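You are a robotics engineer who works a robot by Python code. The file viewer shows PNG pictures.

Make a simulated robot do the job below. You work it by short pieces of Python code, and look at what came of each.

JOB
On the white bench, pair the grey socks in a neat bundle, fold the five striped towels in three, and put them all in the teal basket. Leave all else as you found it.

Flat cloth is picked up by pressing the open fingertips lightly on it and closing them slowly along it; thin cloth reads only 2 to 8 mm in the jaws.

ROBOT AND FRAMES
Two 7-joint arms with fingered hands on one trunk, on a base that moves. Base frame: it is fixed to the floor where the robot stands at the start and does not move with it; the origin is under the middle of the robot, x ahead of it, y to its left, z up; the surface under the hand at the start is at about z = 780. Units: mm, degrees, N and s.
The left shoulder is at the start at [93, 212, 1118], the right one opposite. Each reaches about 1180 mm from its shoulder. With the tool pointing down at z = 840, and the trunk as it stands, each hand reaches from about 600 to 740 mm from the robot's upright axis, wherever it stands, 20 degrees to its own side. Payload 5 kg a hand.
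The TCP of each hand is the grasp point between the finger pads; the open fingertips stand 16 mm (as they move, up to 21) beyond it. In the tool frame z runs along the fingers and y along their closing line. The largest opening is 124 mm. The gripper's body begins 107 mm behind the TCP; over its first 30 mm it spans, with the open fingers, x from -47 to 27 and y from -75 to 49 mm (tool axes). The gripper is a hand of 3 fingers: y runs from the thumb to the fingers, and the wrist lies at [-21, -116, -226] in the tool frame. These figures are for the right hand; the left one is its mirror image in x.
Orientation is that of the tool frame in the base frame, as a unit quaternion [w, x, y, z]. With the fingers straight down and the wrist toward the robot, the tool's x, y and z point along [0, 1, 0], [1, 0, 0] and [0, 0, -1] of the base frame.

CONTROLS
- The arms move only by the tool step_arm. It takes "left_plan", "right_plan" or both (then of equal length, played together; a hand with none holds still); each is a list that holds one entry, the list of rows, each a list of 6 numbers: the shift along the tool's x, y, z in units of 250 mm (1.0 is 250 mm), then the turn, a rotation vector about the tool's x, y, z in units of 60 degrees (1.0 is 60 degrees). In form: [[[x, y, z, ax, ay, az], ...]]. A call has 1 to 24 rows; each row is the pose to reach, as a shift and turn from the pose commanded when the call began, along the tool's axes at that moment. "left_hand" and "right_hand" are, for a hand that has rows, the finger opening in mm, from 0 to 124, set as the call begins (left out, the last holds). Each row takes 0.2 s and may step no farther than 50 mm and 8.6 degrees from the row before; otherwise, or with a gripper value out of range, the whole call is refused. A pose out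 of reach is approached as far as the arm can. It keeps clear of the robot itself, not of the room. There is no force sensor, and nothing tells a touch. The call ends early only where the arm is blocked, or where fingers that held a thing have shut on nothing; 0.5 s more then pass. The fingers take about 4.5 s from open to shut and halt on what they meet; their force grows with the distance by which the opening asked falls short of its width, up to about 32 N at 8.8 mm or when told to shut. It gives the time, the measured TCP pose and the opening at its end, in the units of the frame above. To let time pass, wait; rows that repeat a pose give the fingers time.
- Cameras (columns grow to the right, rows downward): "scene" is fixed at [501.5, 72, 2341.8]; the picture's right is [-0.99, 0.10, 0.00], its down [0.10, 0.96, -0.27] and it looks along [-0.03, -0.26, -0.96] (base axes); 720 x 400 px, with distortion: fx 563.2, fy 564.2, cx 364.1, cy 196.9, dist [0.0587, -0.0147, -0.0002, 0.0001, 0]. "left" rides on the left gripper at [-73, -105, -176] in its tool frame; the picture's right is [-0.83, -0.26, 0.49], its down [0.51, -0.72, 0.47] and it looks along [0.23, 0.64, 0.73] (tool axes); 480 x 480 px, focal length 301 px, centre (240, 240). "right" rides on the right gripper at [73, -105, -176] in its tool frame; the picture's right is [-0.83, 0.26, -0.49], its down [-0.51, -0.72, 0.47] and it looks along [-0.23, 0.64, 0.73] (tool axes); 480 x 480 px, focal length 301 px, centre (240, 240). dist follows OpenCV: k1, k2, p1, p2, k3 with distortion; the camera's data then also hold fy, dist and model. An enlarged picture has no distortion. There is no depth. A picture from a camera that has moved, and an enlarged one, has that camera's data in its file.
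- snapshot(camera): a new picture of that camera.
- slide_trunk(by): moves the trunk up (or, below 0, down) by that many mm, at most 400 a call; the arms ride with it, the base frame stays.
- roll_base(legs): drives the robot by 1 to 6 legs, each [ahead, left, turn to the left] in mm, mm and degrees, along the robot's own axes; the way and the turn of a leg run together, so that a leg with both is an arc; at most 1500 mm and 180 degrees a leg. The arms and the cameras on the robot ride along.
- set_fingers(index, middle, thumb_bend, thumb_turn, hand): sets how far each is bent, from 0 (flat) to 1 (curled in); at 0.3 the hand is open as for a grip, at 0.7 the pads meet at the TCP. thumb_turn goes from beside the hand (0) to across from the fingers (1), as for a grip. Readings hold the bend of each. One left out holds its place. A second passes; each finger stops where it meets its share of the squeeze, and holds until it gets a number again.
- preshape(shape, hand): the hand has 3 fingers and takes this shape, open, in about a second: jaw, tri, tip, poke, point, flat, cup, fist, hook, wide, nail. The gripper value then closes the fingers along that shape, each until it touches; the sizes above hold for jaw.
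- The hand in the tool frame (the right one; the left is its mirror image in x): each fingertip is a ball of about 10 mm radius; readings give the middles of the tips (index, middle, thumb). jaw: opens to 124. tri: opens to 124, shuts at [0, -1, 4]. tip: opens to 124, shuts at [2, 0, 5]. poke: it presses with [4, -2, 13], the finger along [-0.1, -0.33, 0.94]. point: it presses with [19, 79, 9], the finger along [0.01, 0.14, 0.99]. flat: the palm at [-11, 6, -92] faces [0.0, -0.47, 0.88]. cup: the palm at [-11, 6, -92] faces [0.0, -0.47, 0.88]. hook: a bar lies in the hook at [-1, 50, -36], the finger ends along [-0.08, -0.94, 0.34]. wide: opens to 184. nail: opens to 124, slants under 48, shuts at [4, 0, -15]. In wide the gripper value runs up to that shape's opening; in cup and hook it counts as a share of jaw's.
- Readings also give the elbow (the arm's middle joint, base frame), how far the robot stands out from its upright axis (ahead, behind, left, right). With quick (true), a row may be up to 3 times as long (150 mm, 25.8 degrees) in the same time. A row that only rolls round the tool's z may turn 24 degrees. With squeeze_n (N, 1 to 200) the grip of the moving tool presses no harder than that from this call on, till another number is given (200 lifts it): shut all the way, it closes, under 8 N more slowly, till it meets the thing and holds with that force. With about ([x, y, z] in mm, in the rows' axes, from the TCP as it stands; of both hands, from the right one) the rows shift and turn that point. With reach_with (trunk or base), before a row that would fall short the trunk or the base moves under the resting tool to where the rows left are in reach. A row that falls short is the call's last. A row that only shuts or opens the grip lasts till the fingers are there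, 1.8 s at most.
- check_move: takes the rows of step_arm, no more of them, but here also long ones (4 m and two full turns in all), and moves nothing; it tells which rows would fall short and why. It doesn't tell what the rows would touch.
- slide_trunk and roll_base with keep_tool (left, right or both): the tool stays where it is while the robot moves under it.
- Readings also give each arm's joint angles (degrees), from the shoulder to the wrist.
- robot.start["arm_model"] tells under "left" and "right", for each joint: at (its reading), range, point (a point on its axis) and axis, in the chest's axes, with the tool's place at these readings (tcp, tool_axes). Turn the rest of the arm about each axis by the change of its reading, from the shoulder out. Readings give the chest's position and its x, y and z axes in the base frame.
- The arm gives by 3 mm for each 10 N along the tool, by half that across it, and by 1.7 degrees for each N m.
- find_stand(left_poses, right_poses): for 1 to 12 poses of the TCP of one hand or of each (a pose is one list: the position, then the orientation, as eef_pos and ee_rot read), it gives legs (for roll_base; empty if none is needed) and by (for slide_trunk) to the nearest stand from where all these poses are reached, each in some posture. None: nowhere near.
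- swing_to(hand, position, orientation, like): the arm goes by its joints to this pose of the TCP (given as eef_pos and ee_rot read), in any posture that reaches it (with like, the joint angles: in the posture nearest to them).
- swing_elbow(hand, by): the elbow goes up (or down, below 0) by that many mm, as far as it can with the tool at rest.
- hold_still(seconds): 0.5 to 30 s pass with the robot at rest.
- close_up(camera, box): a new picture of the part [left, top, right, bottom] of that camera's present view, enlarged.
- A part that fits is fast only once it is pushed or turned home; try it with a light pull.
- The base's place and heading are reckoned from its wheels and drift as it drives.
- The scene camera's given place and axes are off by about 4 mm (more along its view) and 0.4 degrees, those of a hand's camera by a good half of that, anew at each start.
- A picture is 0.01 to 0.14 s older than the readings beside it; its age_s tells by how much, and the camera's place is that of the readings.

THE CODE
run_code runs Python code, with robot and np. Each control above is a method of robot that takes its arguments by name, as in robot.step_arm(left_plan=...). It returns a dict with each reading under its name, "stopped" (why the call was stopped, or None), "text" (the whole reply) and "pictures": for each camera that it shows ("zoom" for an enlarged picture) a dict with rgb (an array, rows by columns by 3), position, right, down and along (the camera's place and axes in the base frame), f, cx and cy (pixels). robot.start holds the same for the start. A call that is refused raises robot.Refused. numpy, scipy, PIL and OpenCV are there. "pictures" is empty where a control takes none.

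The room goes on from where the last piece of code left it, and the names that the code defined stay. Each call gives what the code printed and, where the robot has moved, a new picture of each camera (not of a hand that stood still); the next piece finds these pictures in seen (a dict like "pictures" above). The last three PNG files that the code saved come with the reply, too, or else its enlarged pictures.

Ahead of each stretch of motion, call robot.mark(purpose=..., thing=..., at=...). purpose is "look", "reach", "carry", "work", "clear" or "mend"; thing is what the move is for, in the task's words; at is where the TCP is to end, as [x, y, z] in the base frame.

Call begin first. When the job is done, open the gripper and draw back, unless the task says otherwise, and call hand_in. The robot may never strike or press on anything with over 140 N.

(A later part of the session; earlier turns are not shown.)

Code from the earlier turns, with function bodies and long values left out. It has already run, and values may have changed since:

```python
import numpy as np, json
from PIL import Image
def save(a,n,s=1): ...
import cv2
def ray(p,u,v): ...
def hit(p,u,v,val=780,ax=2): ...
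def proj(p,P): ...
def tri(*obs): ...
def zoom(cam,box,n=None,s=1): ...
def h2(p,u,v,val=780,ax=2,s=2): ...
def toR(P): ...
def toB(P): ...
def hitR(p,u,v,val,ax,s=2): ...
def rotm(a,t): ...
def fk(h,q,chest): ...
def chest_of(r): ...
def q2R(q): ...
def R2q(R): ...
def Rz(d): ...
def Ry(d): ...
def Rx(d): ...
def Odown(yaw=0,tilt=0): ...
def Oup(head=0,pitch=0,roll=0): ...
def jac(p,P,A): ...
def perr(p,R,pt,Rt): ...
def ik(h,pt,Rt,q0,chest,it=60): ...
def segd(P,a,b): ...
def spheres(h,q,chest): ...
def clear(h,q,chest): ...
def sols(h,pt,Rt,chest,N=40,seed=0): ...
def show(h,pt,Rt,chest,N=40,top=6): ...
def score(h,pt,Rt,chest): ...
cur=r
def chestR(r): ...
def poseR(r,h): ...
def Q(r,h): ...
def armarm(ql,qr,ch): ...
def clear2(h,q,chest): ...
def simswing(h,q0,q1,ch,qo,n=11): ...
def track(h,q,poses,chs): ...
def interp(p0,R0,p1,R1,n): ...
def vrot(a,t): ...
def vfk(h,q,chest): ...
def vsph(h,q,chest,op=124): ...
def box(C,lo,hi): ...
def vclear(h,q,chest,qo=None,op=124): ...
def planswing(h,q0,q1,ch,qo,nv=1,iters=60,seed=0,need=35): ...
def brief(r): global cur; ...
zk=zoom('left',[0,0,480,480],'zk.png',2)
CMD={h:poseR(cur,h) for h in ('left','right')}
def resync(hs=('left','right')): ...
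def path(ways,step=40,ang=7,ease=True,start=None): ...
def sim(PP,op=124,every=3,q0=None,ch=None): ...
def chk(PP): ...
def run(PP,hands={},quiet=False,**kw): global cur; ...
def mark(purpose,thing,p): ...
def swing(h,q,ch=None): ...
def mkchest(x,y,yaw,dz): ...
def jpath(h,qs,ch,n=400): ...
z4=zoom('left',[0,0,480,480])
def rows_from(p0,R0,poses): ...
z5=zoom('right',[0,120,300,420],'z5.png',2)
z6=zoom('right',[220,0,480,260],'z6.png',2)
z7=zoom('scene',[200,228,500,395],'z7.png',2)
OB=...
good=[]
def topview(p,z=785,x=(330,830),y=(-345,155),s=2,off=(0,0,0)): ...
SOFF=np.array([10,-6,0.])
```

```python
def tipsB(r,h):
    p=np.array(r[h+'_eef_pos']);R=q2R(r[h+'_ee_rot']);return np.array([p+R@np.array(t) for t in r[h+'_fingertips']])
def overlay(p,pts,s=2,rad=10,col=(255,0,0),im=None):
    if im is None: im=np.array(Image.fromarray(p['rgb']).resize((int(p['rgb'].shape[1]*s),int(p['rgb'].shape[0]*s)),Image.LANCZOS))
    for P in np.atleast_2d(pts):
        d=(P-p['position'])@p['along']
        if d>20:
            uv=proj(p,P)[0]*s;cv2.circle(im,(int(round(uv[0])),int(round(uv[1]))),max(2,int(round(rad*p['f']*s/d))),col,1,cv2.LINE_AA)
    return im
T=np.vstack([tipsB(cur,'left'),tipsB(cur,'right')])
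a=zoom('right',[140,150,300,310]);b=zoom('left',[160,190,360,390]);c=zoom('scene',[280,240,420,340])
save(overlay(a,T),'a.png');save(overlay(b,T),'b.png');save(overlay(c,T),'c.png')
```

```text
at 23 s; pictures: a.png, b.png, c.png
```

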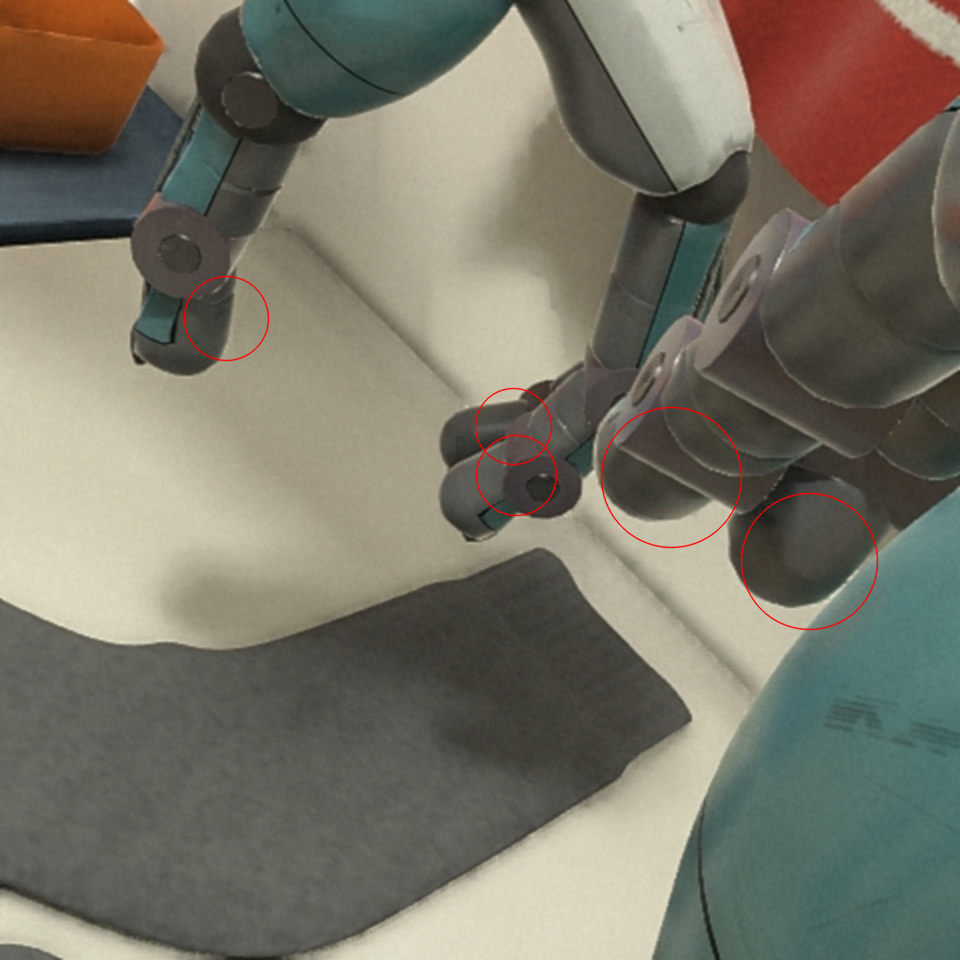

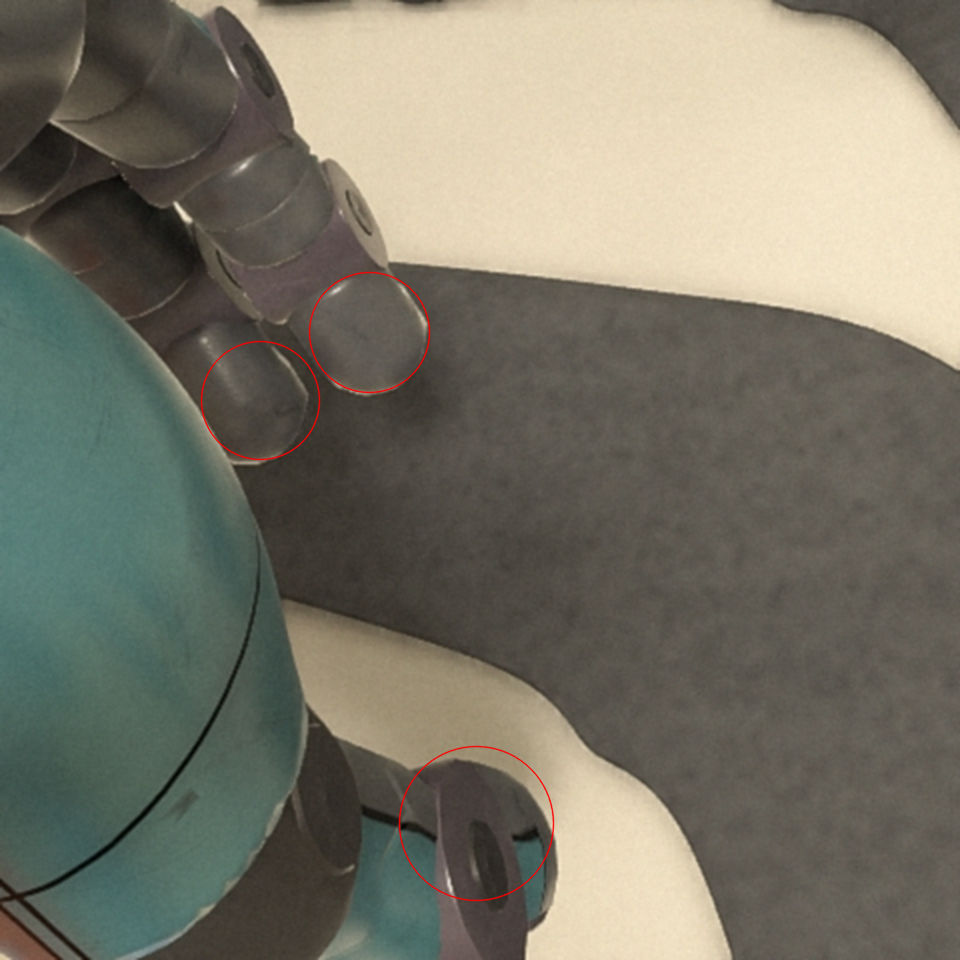

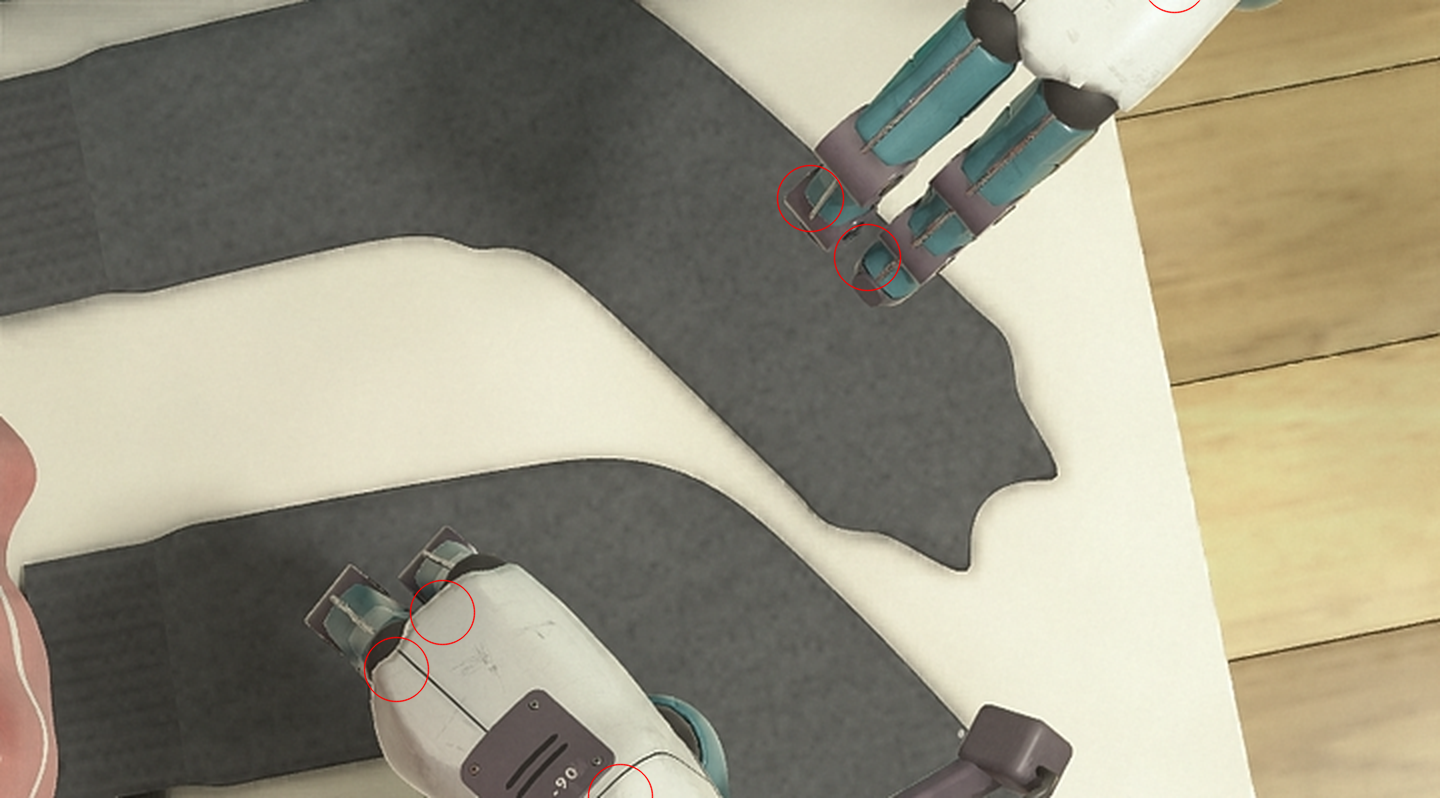

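View /workdir/runs/start0/tv.png

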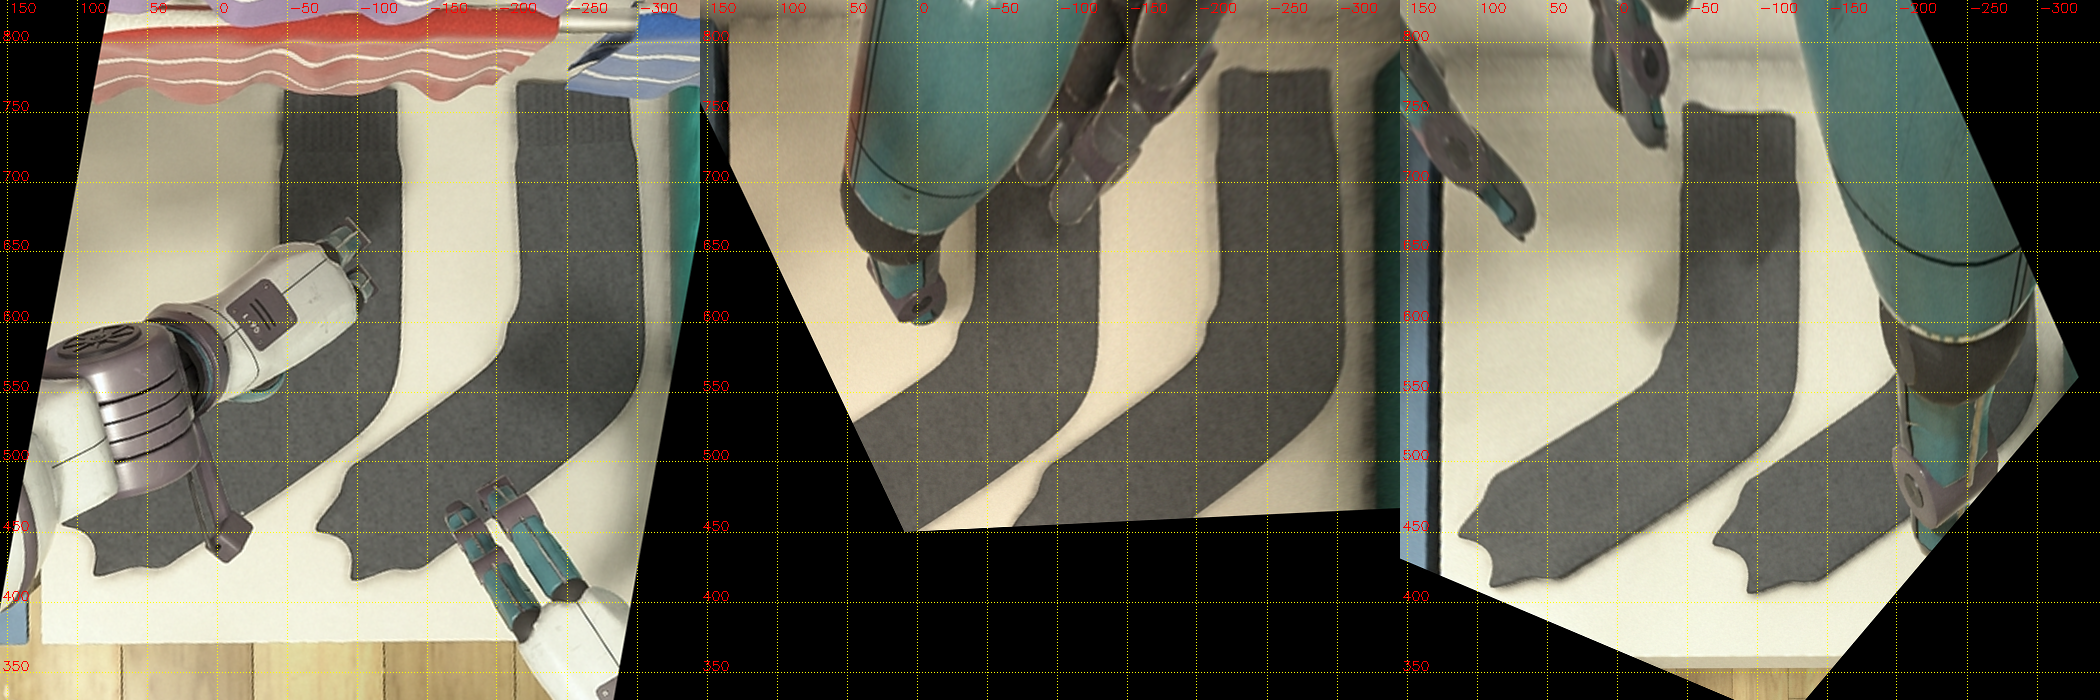

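```python
PP=path({'left':[((560,-30,880),Odown(-52)),((510,-80,865),Odown(-54)),((481,-148,830),Odown(-54))],
         'right':[((480,-270,945),Odown(18,12)),((620,-270,900),Odown(5,4)),((692,-255,828),Odown(0))]})
sim(PP,every=2);chk(PP)
```

```text
1 l [580. -32. 883.] [  98   21 -125   82   73  -21   32] e 0 elb [ 327.  383. 1355.] (84, 'towF', 'h3') 178
1 r [ 433. -234.  957.] [ 14  37  -7 116  49 -59  -8] e 0 elb [-121. -438.  997.] (7, 'wall', 'elbow') 178
3 l [556. -31. 879.] [  98   23 -125   85   68  -21   35] e 0 elb [ 324.  395. 1354.] (107, 'towF', 'h3') 177
3 r [ 490. -270.  942.] [ 22  35 -10 108  41 -64  -2] e 0 elb [ -66. -422.  997.] (23, 'wall', 'elbow') 177
5 l [529. -53. 873.] [  96   22 -123   88   61  -24   41] e 0 elb [ 325.  390. 1341.] (116, 'bench', 'th') 149
5 r [ 567. -270.  922.] [ 32  29 -15  95  33 -67   2] e 0 elb [  11. -383. 1001.] (56, 'towG', 'fore110') 149
7 l [504. -91. 861.] [  94   20 -120   89   56  -26   45] e 0 elb [ 327.  370. 1321.] (104, 'bench', 'th') 78
7 r [ 636. -269.  889.] [ 41  23 -18  80  27 -66   4] e 0 elb [  78. -342. 1017.] (22, 'towF', 'kn') 78
9 l [ 485. -137.  836.] [  90   15 -118   86   51  -29   49] e 0 elb [ 328.  333. 1290.] (79, 'bench', 'th') 51
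9 r [ 684. -258.  840.] [ 46  18 -20  65  23 -61   5] e 0 elb [ 125. -304. 1034.] (-11, 'towF', 'h3') 51
10 l [ 481. -148.  830.] [  89   14 -118   85   50  -29   50] e 0 elb [ 328.  324. 1284.] (73, 'bench', 'th') 54
10 r [ 692. -255.  828.] [ 47  16 -20  62  22 -59   5] e 0 elb [ 134. -295. 1039.] (-10, 'towF', 'h3') 54
every row is in reach
left fingertips at the last pose, as now bent (base frame): [[510.0, -144.0, 825.0], [528.0, -129.0, 825.0], [464.0, -78.0, 827.0]]
right fingertips at the last pose, as now bent (base frame): [[780.0, -186.0, 823.0], [783.0, -210.0, 822.0], [638.0, -206.0, 826.0]]
at 23 s; pictures: scene
```

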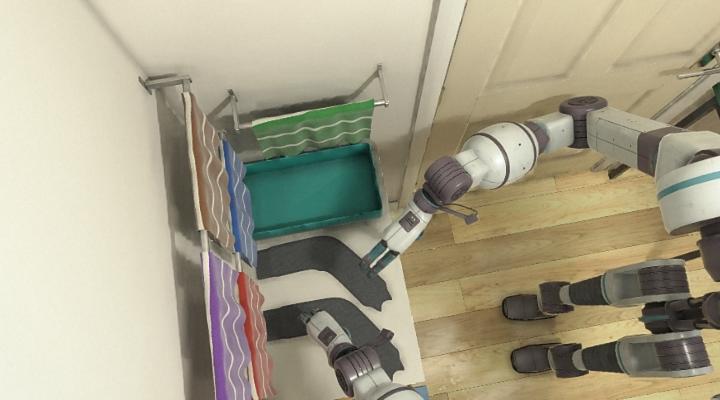

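```python
PP=path({'left':[((560,-30,878),Odown(-52)),((510,-80,860),Odown(-54)),((481,-148,825),Odown(-54))],
         'right':[((485,-255,935),Odown(18,12)),((610,-262,865),Odown(5,4)),((686,-254,822),Odown(0))]})
mark('reach','grey sock',(686,-254,798))
r=run(PP,hands={'right':56,'left':56})
def info(r):
    for h in ('left','right'): print('  ',h,'err',poseR(r,h)[0]-CMD[h][0],'tips',r[h+'_fingertips'],r[h+'_bend'],r[h+'_opening'])
info(r)
```

```text
t 26.1 stopped: None | base [-169.1, 50.6, -0.2] trunk [-559.0, 5.0]
  left pR [ 481.1 -147.7  825.2] z [0.0, 0.0, -1.0] y [0.59, -0.81, -0.0] open 56.1 q [  88   14 -118   85   50  -29   50] elb [ 327.  323. 1280.]
  right pR [ 686.2 -254.2  820.5] z [0.0, 0.0, -1.0] y [1.0, -0.0, 0.0] open 56.1 q [ 46  16 -20  62  22 -59   5] elb [ 127. -294. 1034.]
   left err [0.1 0.3 0.2] tips [[-8.7, 37.3, 4.7], [14.8, 37.8, 5.8], [0.1, -39.1, 2.5]] [0.52, 0.52, 0.52, 1.0] 56.1
   right err [ 0.2 -0.2 -1.5] tips [[8.1, 37.2, 5.0], [-15.0, 37.9, 5.1], [-0.5, -39.4, 3.2]] [0.52, 0.52, 0.51, 1.0] 56.1
at 26 s; pictures: scene, right, left
```

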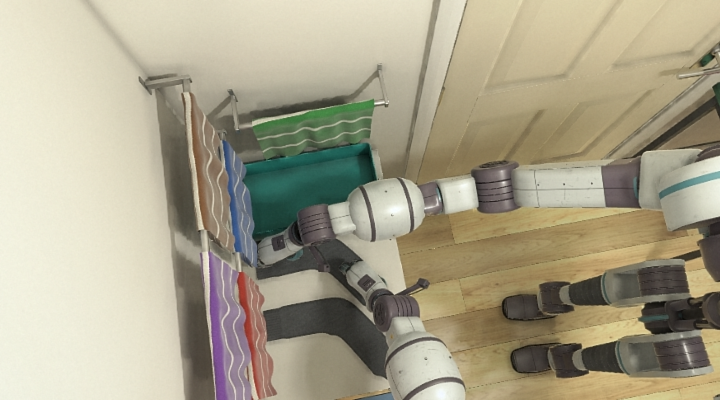

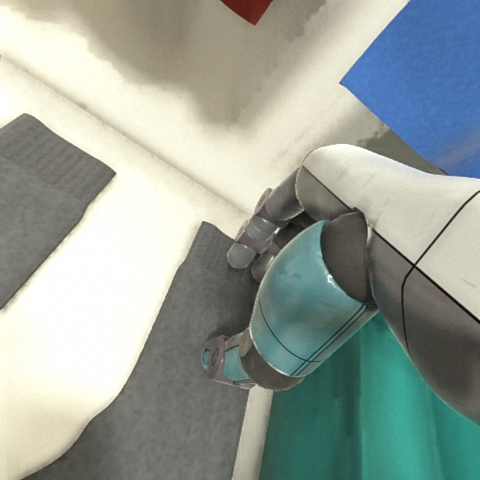

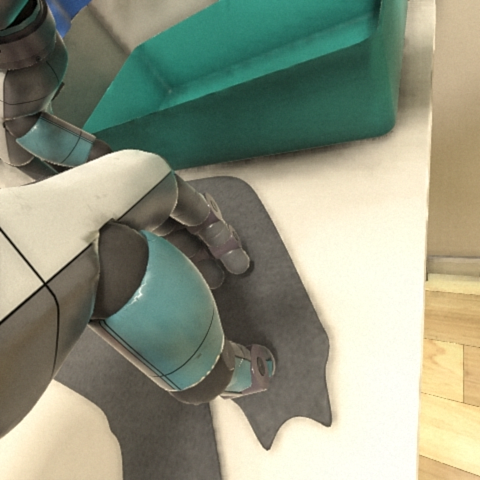

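```python
r1=zoom('right',[0,0,480,480],'a.png',2);l1=zoom('left',[0,0,480,480],'b.png',2)
def T2(*o): 
    X,e=tri(*[(p,u/2,v/2) for p,u,v in o]);return toR(X),e
print(T2((z5,816,479),(r1,231,346)),T2((z5,738,389),(r1,49,225)))
print(T2((zk,761,662),(l1,661,853)),T2((zk,682,631),(l1,536,899)))
save(np.hstack([topview(r1,780,s=1.6,x=(560,830),y=(-345,0)),topview(l1,785,s=1.6,x=(350,620),y=(-345,0))]),'tv.png')
```

```text
(array([ 771.7, -120.9,  769.2]), [0.9, 0.9]) (array([767.1, -42.2, 779.2]), [2.2, 2.2])
(array([400.8, -96.1, 845.9]), [1.0, 1.0]) (array([441.9, -71.8, 814.6]), [0.2, 0.2])
at 26 s; pictures: a.png, b.png, tv.png
```

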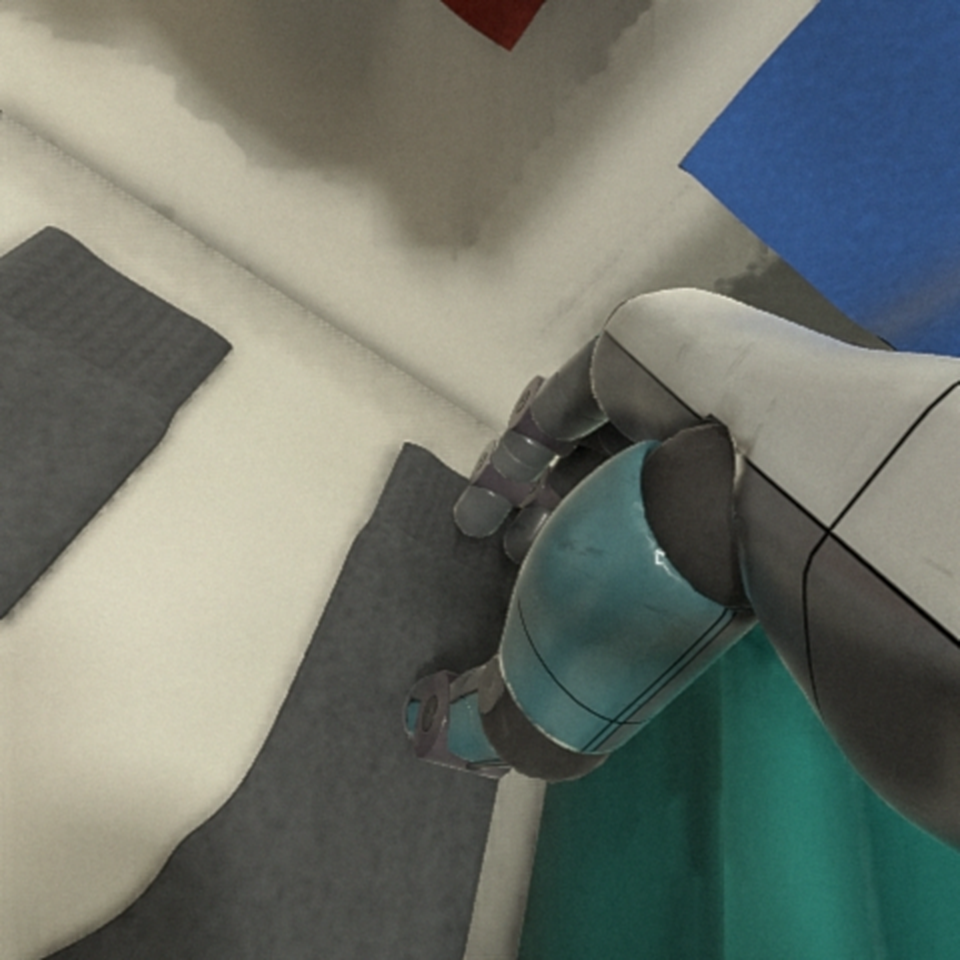

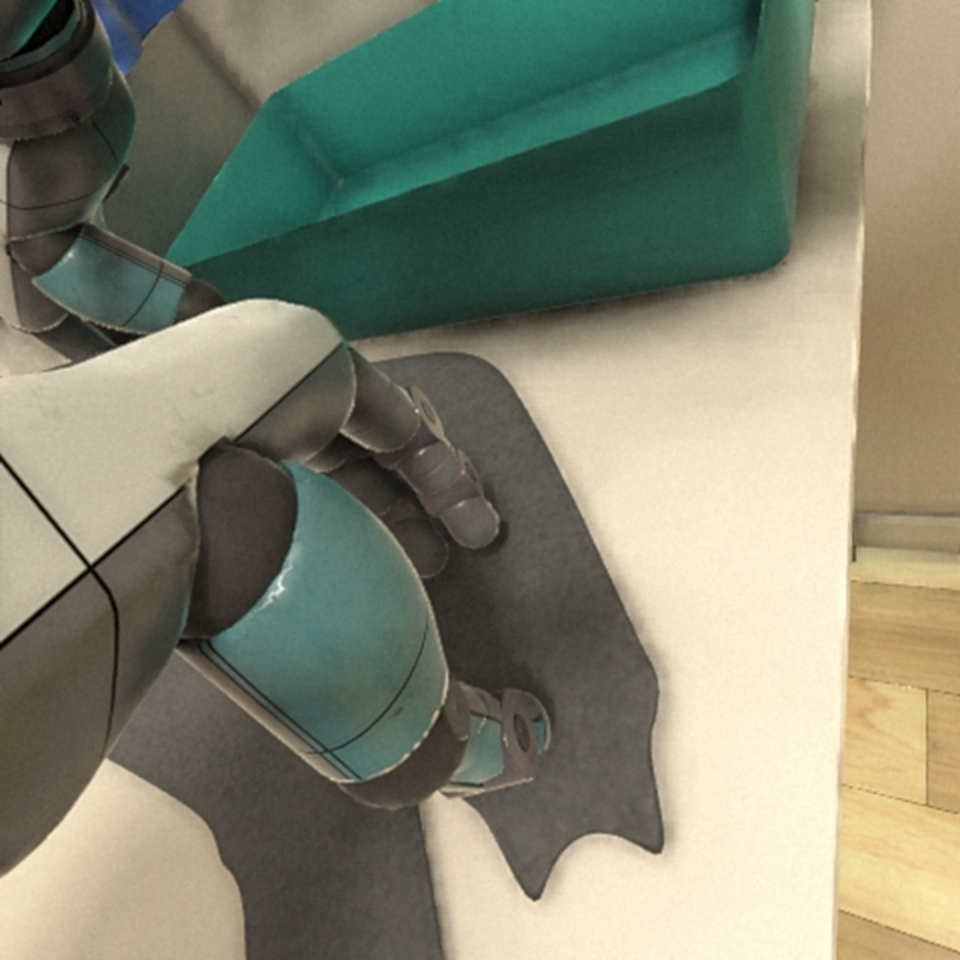

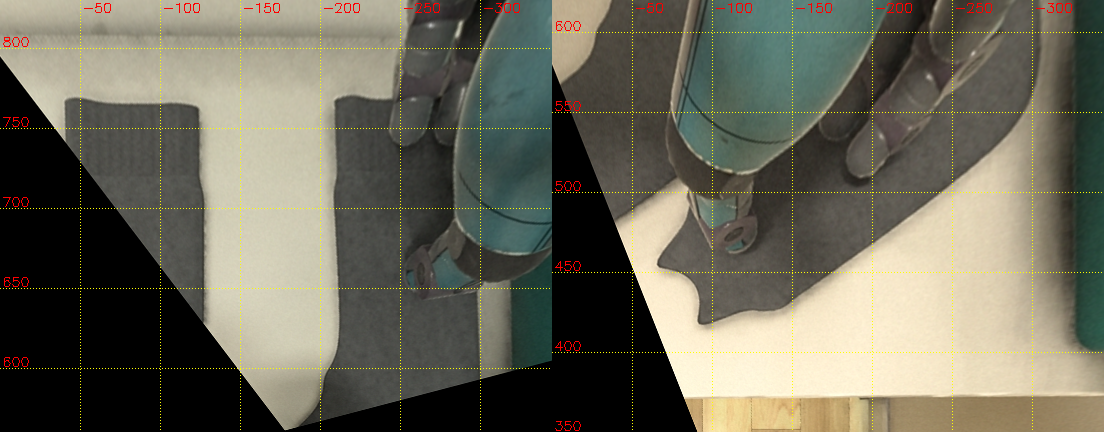

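```python
def at(h,d=(0,0,0),R=None): return (CMD[h][0]+np.array(d,float),CMD[h][1] if R is None else R)
CMD['right']=(CMD['right'][0]+[0,0,-1.5],CMD['right'][1])
mark('reach','grey sock',(686,-254,796))
PP={'left':[at('left',(0,0,d)) for d in (-8,-15,-20)],'right':[at('right',(0,0,d)) for d in (-8,-15,-20)]}
r=run(PP,quiet=True);print([round(CMD[h][0][2],1) for h in CMD]);info(r)
done=set()
for k in range(6):
    for h in CMD:
        if poseR(r,h)[0][2]-CMD[h][0][2]>1.2: done.add(h)
    hs=[h for h in CMD if h not in done]
    if not hs: break
    r=run({h:[at(h,(0,0,-3))] for h in hs},quiet=True);print([round(CMD[h][0][2],1) for h in CMD]);info(r)
```

```text
[np.float64(805.0), np.float64(800.5)]
   left err [0.4 0.6 0.9] tips [[-8.7, 37.3, 4.7], [14.8, 37.8, 5.8], [0.1, -39.1, 2.5]] [0.52, 0.52, 0.52, 1.0] 56.1
   right err [ 0.8 -0.4  0.9] tips [[8.1, 37.2, 5.0], [-15.0, 37.9, 5.1], [-0.5, -39.4, 3.2]] [0.52, 0.52, 0.51, 1.0] 56.1
[np.float64(802.0), np.float64(797.5)]
   left err [0.  0.5 0.6] tips [[-8.7, 37.3, 4.7], [14.8, 37.8, 5.8], [0.1, -39.1, 2.5]] [0.52, 0.52, 0.52, 1.0] 56.1
   right err [ 0.3 -0.4  0.3] tips [[8.1, 37.2, 5.0], [-15.0, 37.9, 5.1], [-0.5, -39.4, 3.2]] [0.52, 0.52, 0.51, 1.0] 56.1
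[np.float64(799.0), np.float64(794.5)]
   left err [0.2 0.5 1.2] tips [[-7.9, 36.7, 5.7], [15.4, 37.5, 3.6], [0.1, -39.1, 2.5]] [0.52, 0.52, 0.52, 1.0] 56.1
   right err [-0.2 -0.6  0.6] tips [[8.1, 37.2, 5.0], [-15.0, 37.9, 5.1], [-0.5, -39.4, 3.2]] [0.52, 0.52, 0.51, 1.0] 56.1
[np.float64(796.0), np.float64(791.5)]
   left err [0.3 0.2 3.8] tips [[-7.9, 36.7, 5.7], [14.2, 36.7, 4.7], [0.1, -39.1, 2.5]] [0.52, 0.52, 0.51, 1.0] 56.1
   right err [-0.1 -0.2  0.5] tips [[8.1, 37.2, 5.0], [-15.0, 37.9, 5.1], [-0.5, -39.4, 3.2]] [0.52, 0.52, 0.51, 1.0] 56.1
[np.float64(796.0), np.float64(788.5)]
   left err [-0.1  0.1  4.2] tips [[-7.9, 36.7, 5.7], [15.3, 37.2, 5.2], [0.1, -38.9, 4.2]] [0.52, 0.52, 0.53, 1.0] 54.1
   right err [-0.1  0.3  2.9] tips [[8.1, 37.2, 5.0], [-15.3, 36.4, 5.4], [-0.5, -39.4, 3.2]] [0.52, 0.52, 0.51, 1.0] 56.3
at 30 s; pictures: scene, right, left
```

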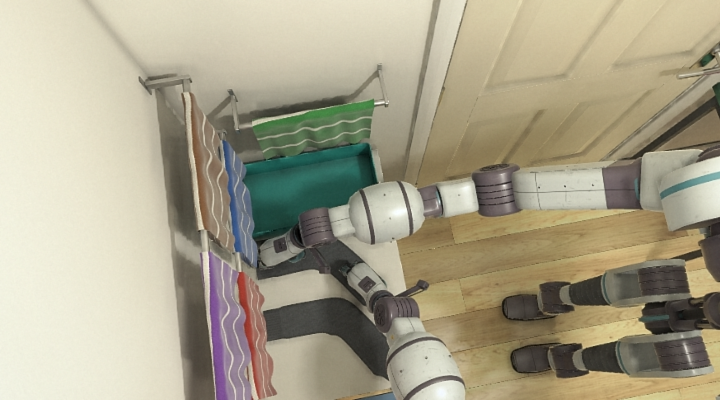

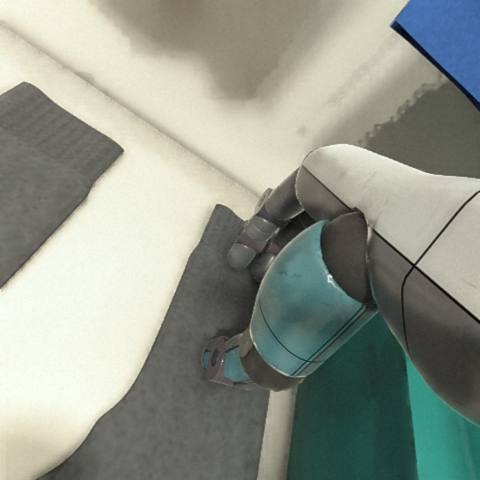

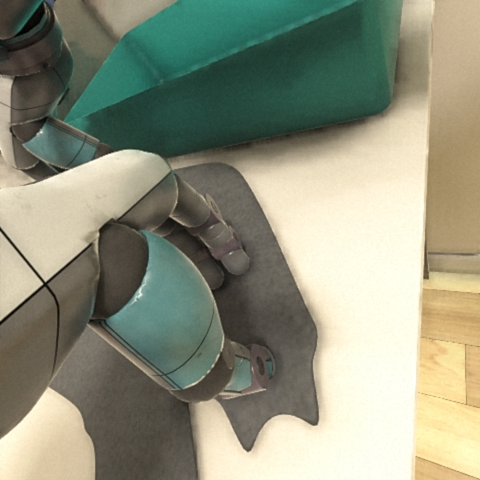

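```python
mark('reach','grey sock',(660,-254,790))
pl=CMD['left'][0].copy();pr=CMD['right'][0].copy();dl=Odown(-54)[:,1];pl[2]=797.5;pr[2]=788.5
ts=np.minimum(np.arange(1,13)/10,1)
PP={'left':[(pl+dl*26*t,Odown(-54,1.2)) for t in ts],'right':[(pr-np.array([26*t,0,0]),Odown(0,1.2)) for t in ts]}
r=run(PP,hands={'left':0,'right':0});info(r)
a=zoom('right',[120,170,380,430],'a.png',2);b=zoom('left',[120,190,380,450],'b.png',2)
```

```text
t 32.5 stopped: None | base [-169.1, 50.6, -0.2] trunk [-559.0, 5.0]
  left pR [ 496.  -168.9  800.2] z [0.01, -0.02, -1.0] y [0.59, -0.81, 0.02] open 0.0 q [  85   11 -117   78   50  -26   48] elb [ 323.  298. 1256.]
  right pR [ 660.4 -253.   792.5] z [0.02, 0.0, -1.0] y [1.0, -0.0, 0.02] open 0.0 q [ 42  17 -19  66  21 -57   6] elb [  99. -298. 1012.]
   left err [-0.3  0.1  2.7] tips [[-8.5, 1.9, 5.3], [14.1, 2.6, 3.9], [1.8, -9.8, 3.7]] [0.71, 0.71, 0.7, 1.0] 0.0
   right err [0.4 1.  4. ] tips [[7.9, 5.1, 5.6], [-15.4, 2.4, 5.2], [-0.1, -13.0, 3.8]] [0.69, 0.71, 0.7, 1.0] 0.0
at 33 s; pictures: scene, right, left, a.png, b.png
```

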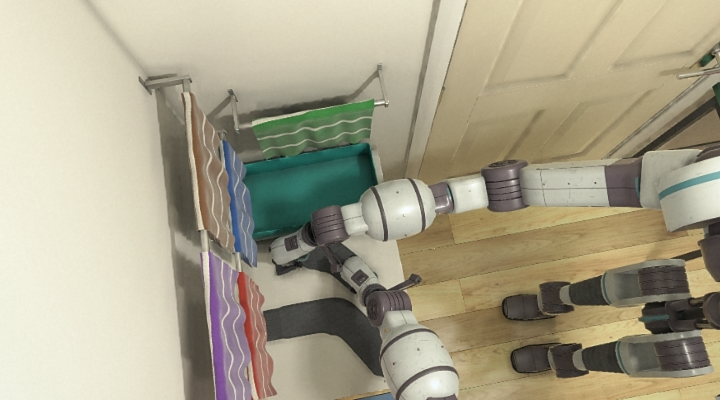

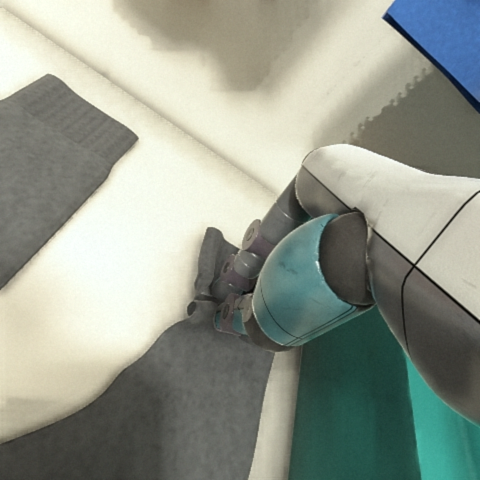

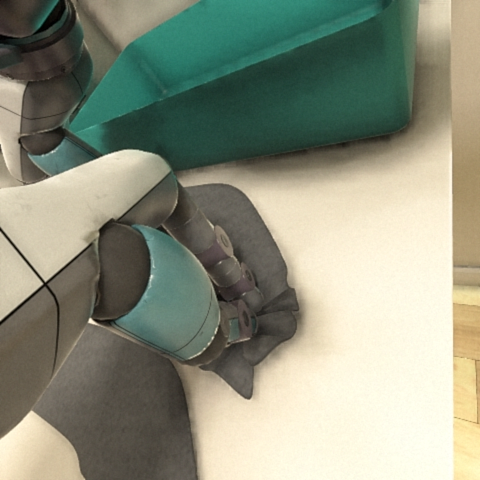

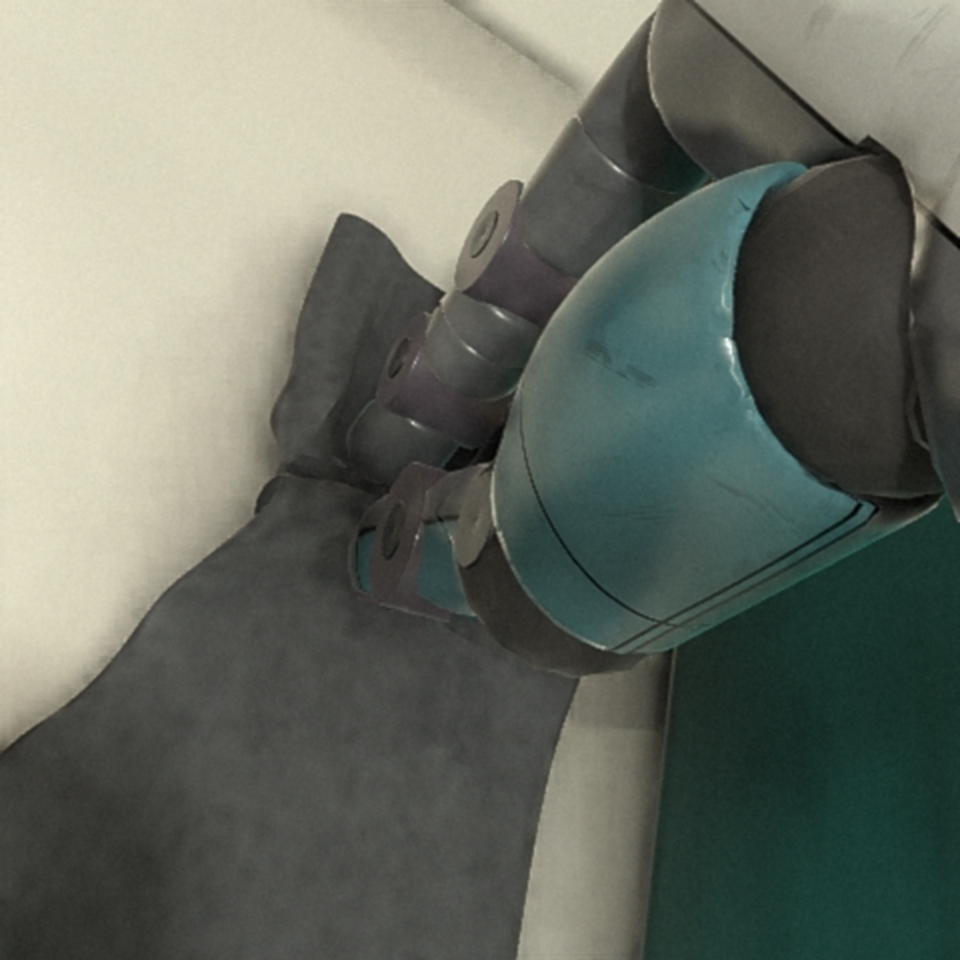

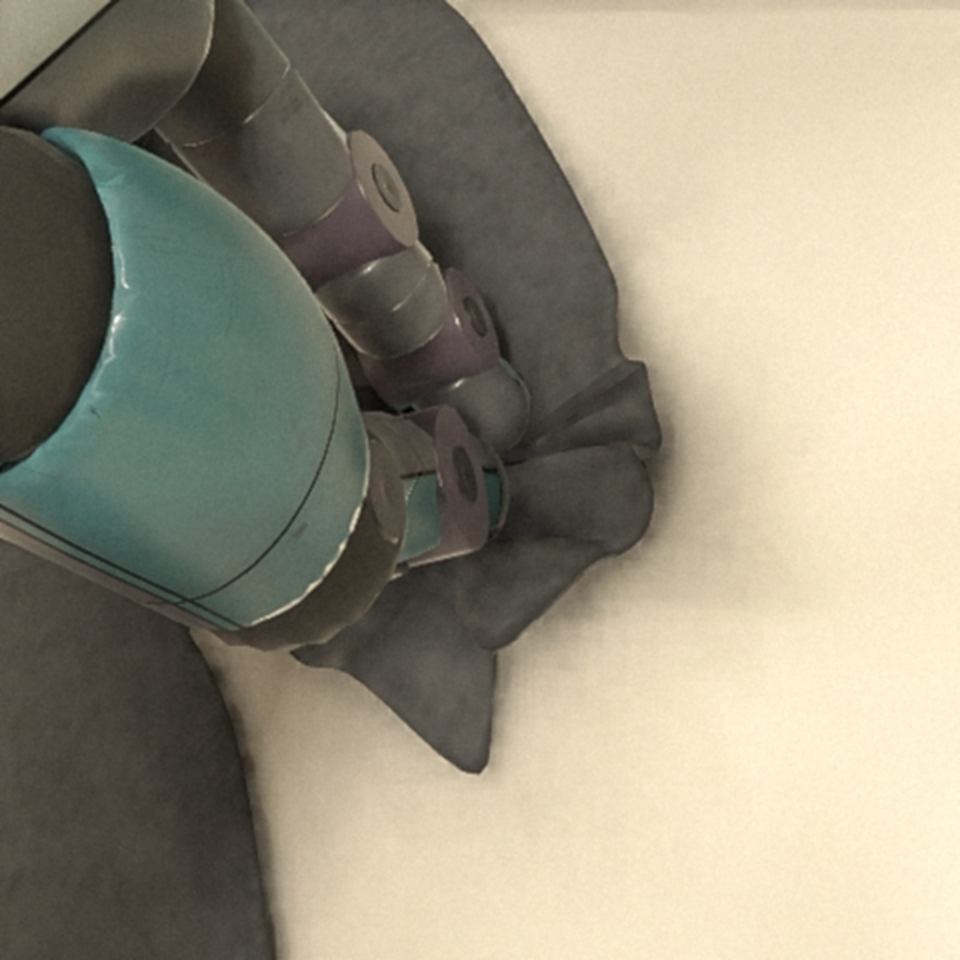

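```python
mark('carry','grey sock',(660,-85,800))
PP={'left':[at('left',(0,y,d)) for y,d in ((0,6),(2,16),(6,28),(12,40))],'right':[at('right',(0,y,d)) for y,d in ((0,6),(2,16),(6,28),(12,40))]}
r=run(PP);info(r)
a=zoom('right',[60,170,380,480],'a.png',2);b=zoom('left',[100,170,400,480],'b.png',2);c=zoom('scene',[230,215,430,385],'c.png',2)
```

```text
t 34.2 stopped: None | base [-169.1, 50.7, -0.2] trunk [-559.0, 5.0]
  left pR [ 496.2 -156.2  838. ] z [0.01, -0.02, -1.0] y [0.59, -0.81, 0.02] open 0.0 q [  89   14 -117   83   52  -28   48] elb [ 329.  318. 1285.]
  right pR [ 659.9 -242.2  828.2] z [0.02, 0.0, -1.0] y [1.0, -0.0, 0.02] open 0.0 q [ 42  17 -19  70  20 -61   8] elb [ 101. -300. 1014.]
   left err [-0.1  0.8  0.5] tips [[-8.5, 1.9, 5.3], [14.1, 2.6, 3.9], [2.3, -8.8, 4.1]] [0.71, 0.71, 0.7, 1.0] 0.0
   right err [-0.1 -0.2 -0.3] tips [[9.0, 3.6, 5.2], [-10.8, 2.1, 5.0], [1.0, -12.6, 3.7]] [0.7, 0.71, 0.7, 1.0] 0.0
at 35 s; pictures: scene, right, left, a.png, b.png, c.png
```

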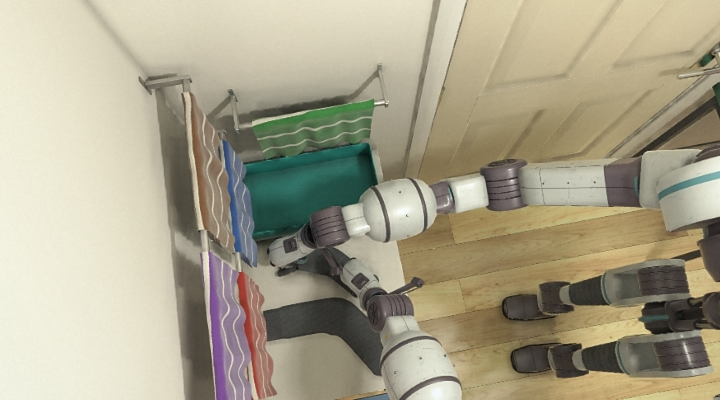

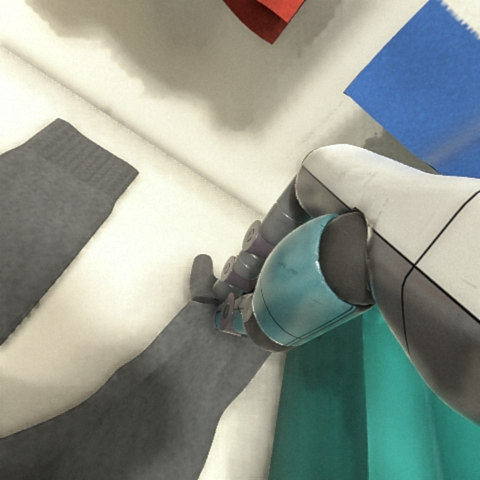

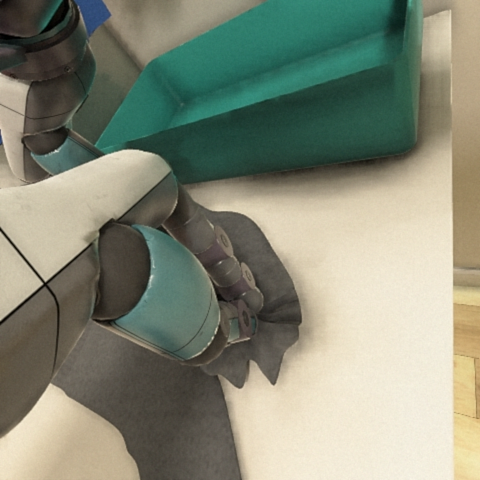

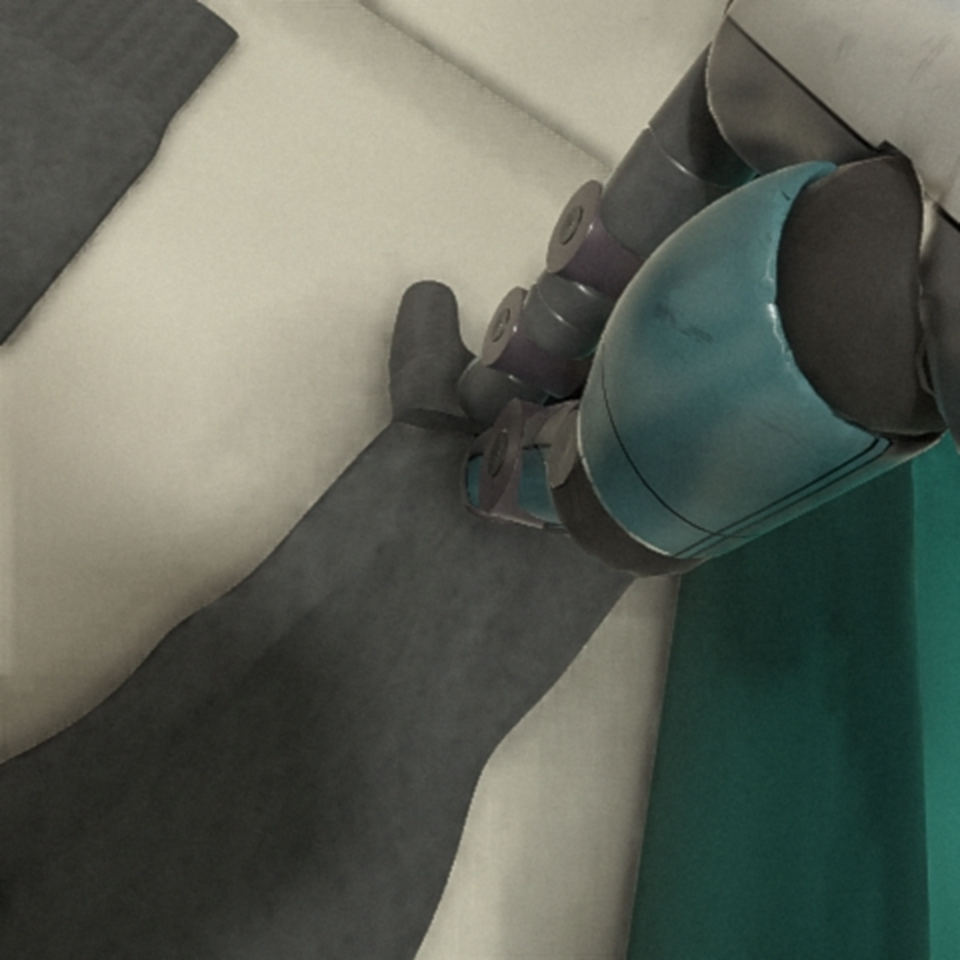

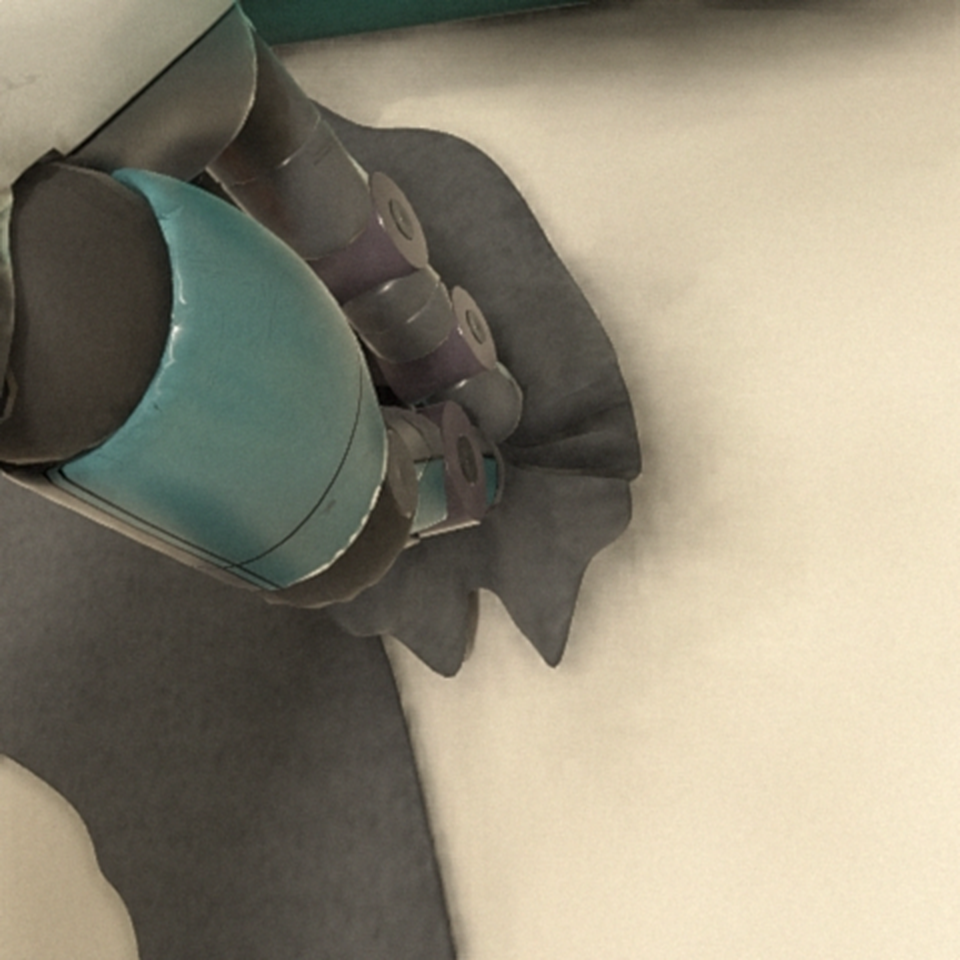

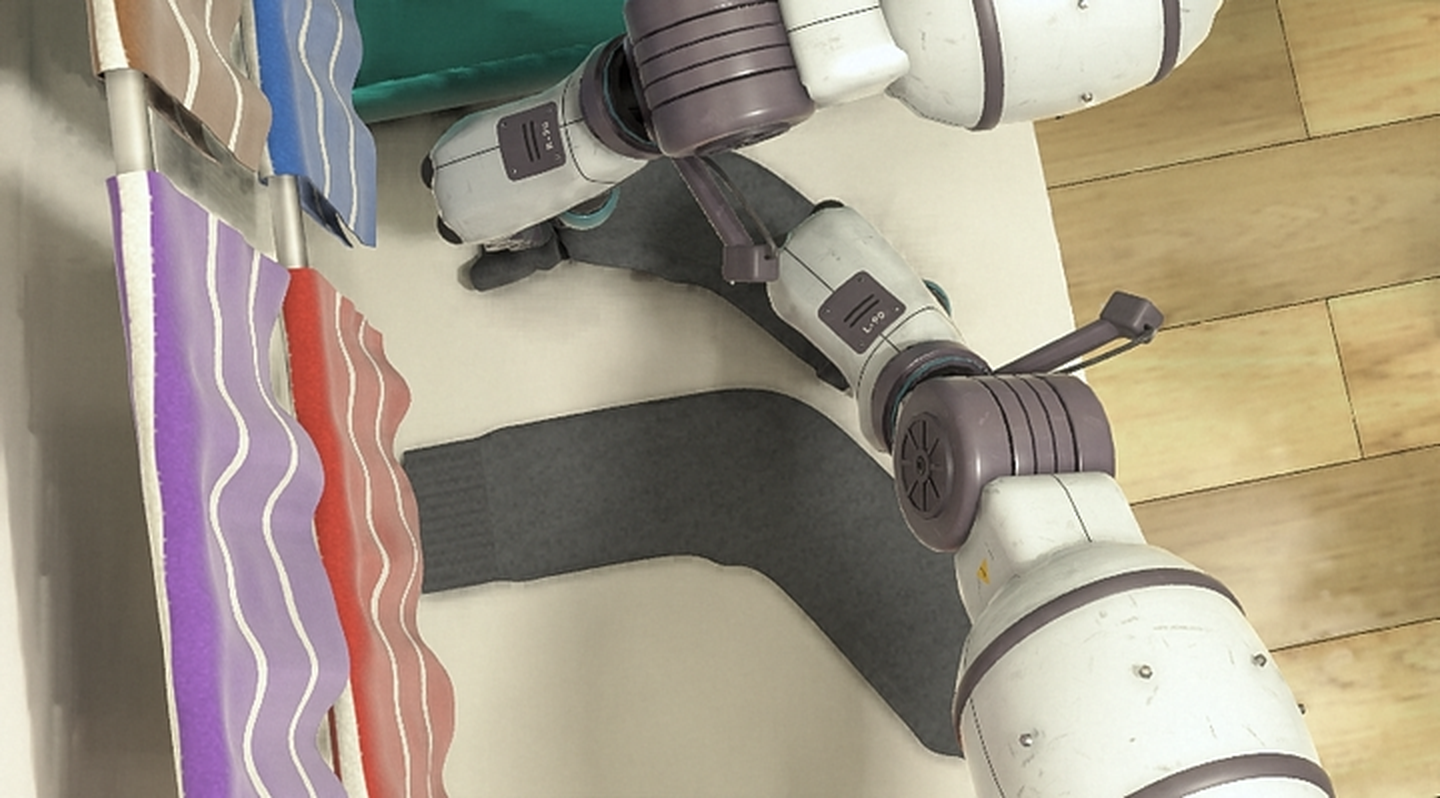

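```python
mark('carry','grey sock',(656,-83,794))
RL=Odown(-57,1.2);RR=Odown(0,1.2)
PP=path({'left':[((498,-120,862),Odown(-55,1.2)),((510,-40,866),RL),((526,3,852),RL),((514,6,828),RL),((499,11,804),RL)],
         'right':[((660,-208,852),RR),((668,-130,855),RR),((684,-88,840),RR),((671,-86,817),RR),((656,-83,795),RR)]},step=22)
print(len(PP['left']));sim(PP,every=4)
r=run(PP);info(r)
a=zoom('right',[60,170,380,480],'a.png',2);b=zoom('left',[100,170,400,480],'b.png',2);c=zoom('scene',[230,235,430,400],'c.png',2)
```

```text
13
3 l [ 500. -102.  864.] [  93   19 -119   89   55  -26   45] e 0 elb [ 326.  368. 1317.] (106, 'bench', 'th') 5
3 r [ 661. -191.  853.] [ 43  15 -21  74  17 -65  11] e 0 elb [ 107. -279. 1011.] (10, 'towF', 'h3') 5
7 l [517. -19. 863.] [  97   25 -125   90   62  -19   36] e 0 elb [ 316.  419. 1345.] (105, 'bench', 'th') 2
7 r [ 675. -109.  852.] [ 44   9 -24  71  11 -65  16] e 0 elb [ 128. -230. 1013.] (-5, 'towF', 'h3') 2
11 l [503.  10. 810.] [  91   28 -124   90   55  -18   37] e 0 elb [ 304.  441. 1301.] (52, 'bench', 'th') 4
11 r [660. -84. 800.] [ 42   7 -25  69   8 -61  18] e 0 elb [ 111. -215.  996.] (34, 'towF', 'h3') 4
12 l [499.  11. 804.] [  90   29 -123   90   53  -18   38] e 0 elb [ 302.  444. 1295.] (46, 'bench', 'th') 5
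12 r [656. -83. 795.] [ 41   7 -25  70   8 -61  18] e 0 elb [ 107. -215.  993.] (37, 'bench', 'th') 5
t 37.8 stopped: None | base [-169.0, 50.6, -0.2] trunk [-559.0, 5.0]
  left pR [499.1  11.4 804.8] z [0.01, -0.02, -1.0] y [0.54, -0.84, 0.02] open 0.0 q [  89   29 -121   90   55  -19   35] elb [ 298.  449. 1288.]
  right pR [656.7 -82.8 796.2] z [0.02, 0.0, -1.0] y [1.0, -0.0, 0.02] open 0.0 q [ 43  11 -32  70  12 -60  24] elb [ 115. -244. 1005.]
   left err [0.1 0.4 0.8] tips [[-8.5, 1.9, 5.3], [14.1, 2.6, 3.9], [2.3, -8.8, 4.1]] [0.71, 0.71, 0.7, 1.0] 0.0
   right err [0.7 0.2 1.2] tips [[9.0, 3.6, 5.2], [-10.8, 2.1, 5.0], [0.7, -12.7, 4.8]] [0.7, 0.71, 0.7, 1.0] 0.0
at 38 s; pictures: scene, right, left, a.png, b.png, c.png
```

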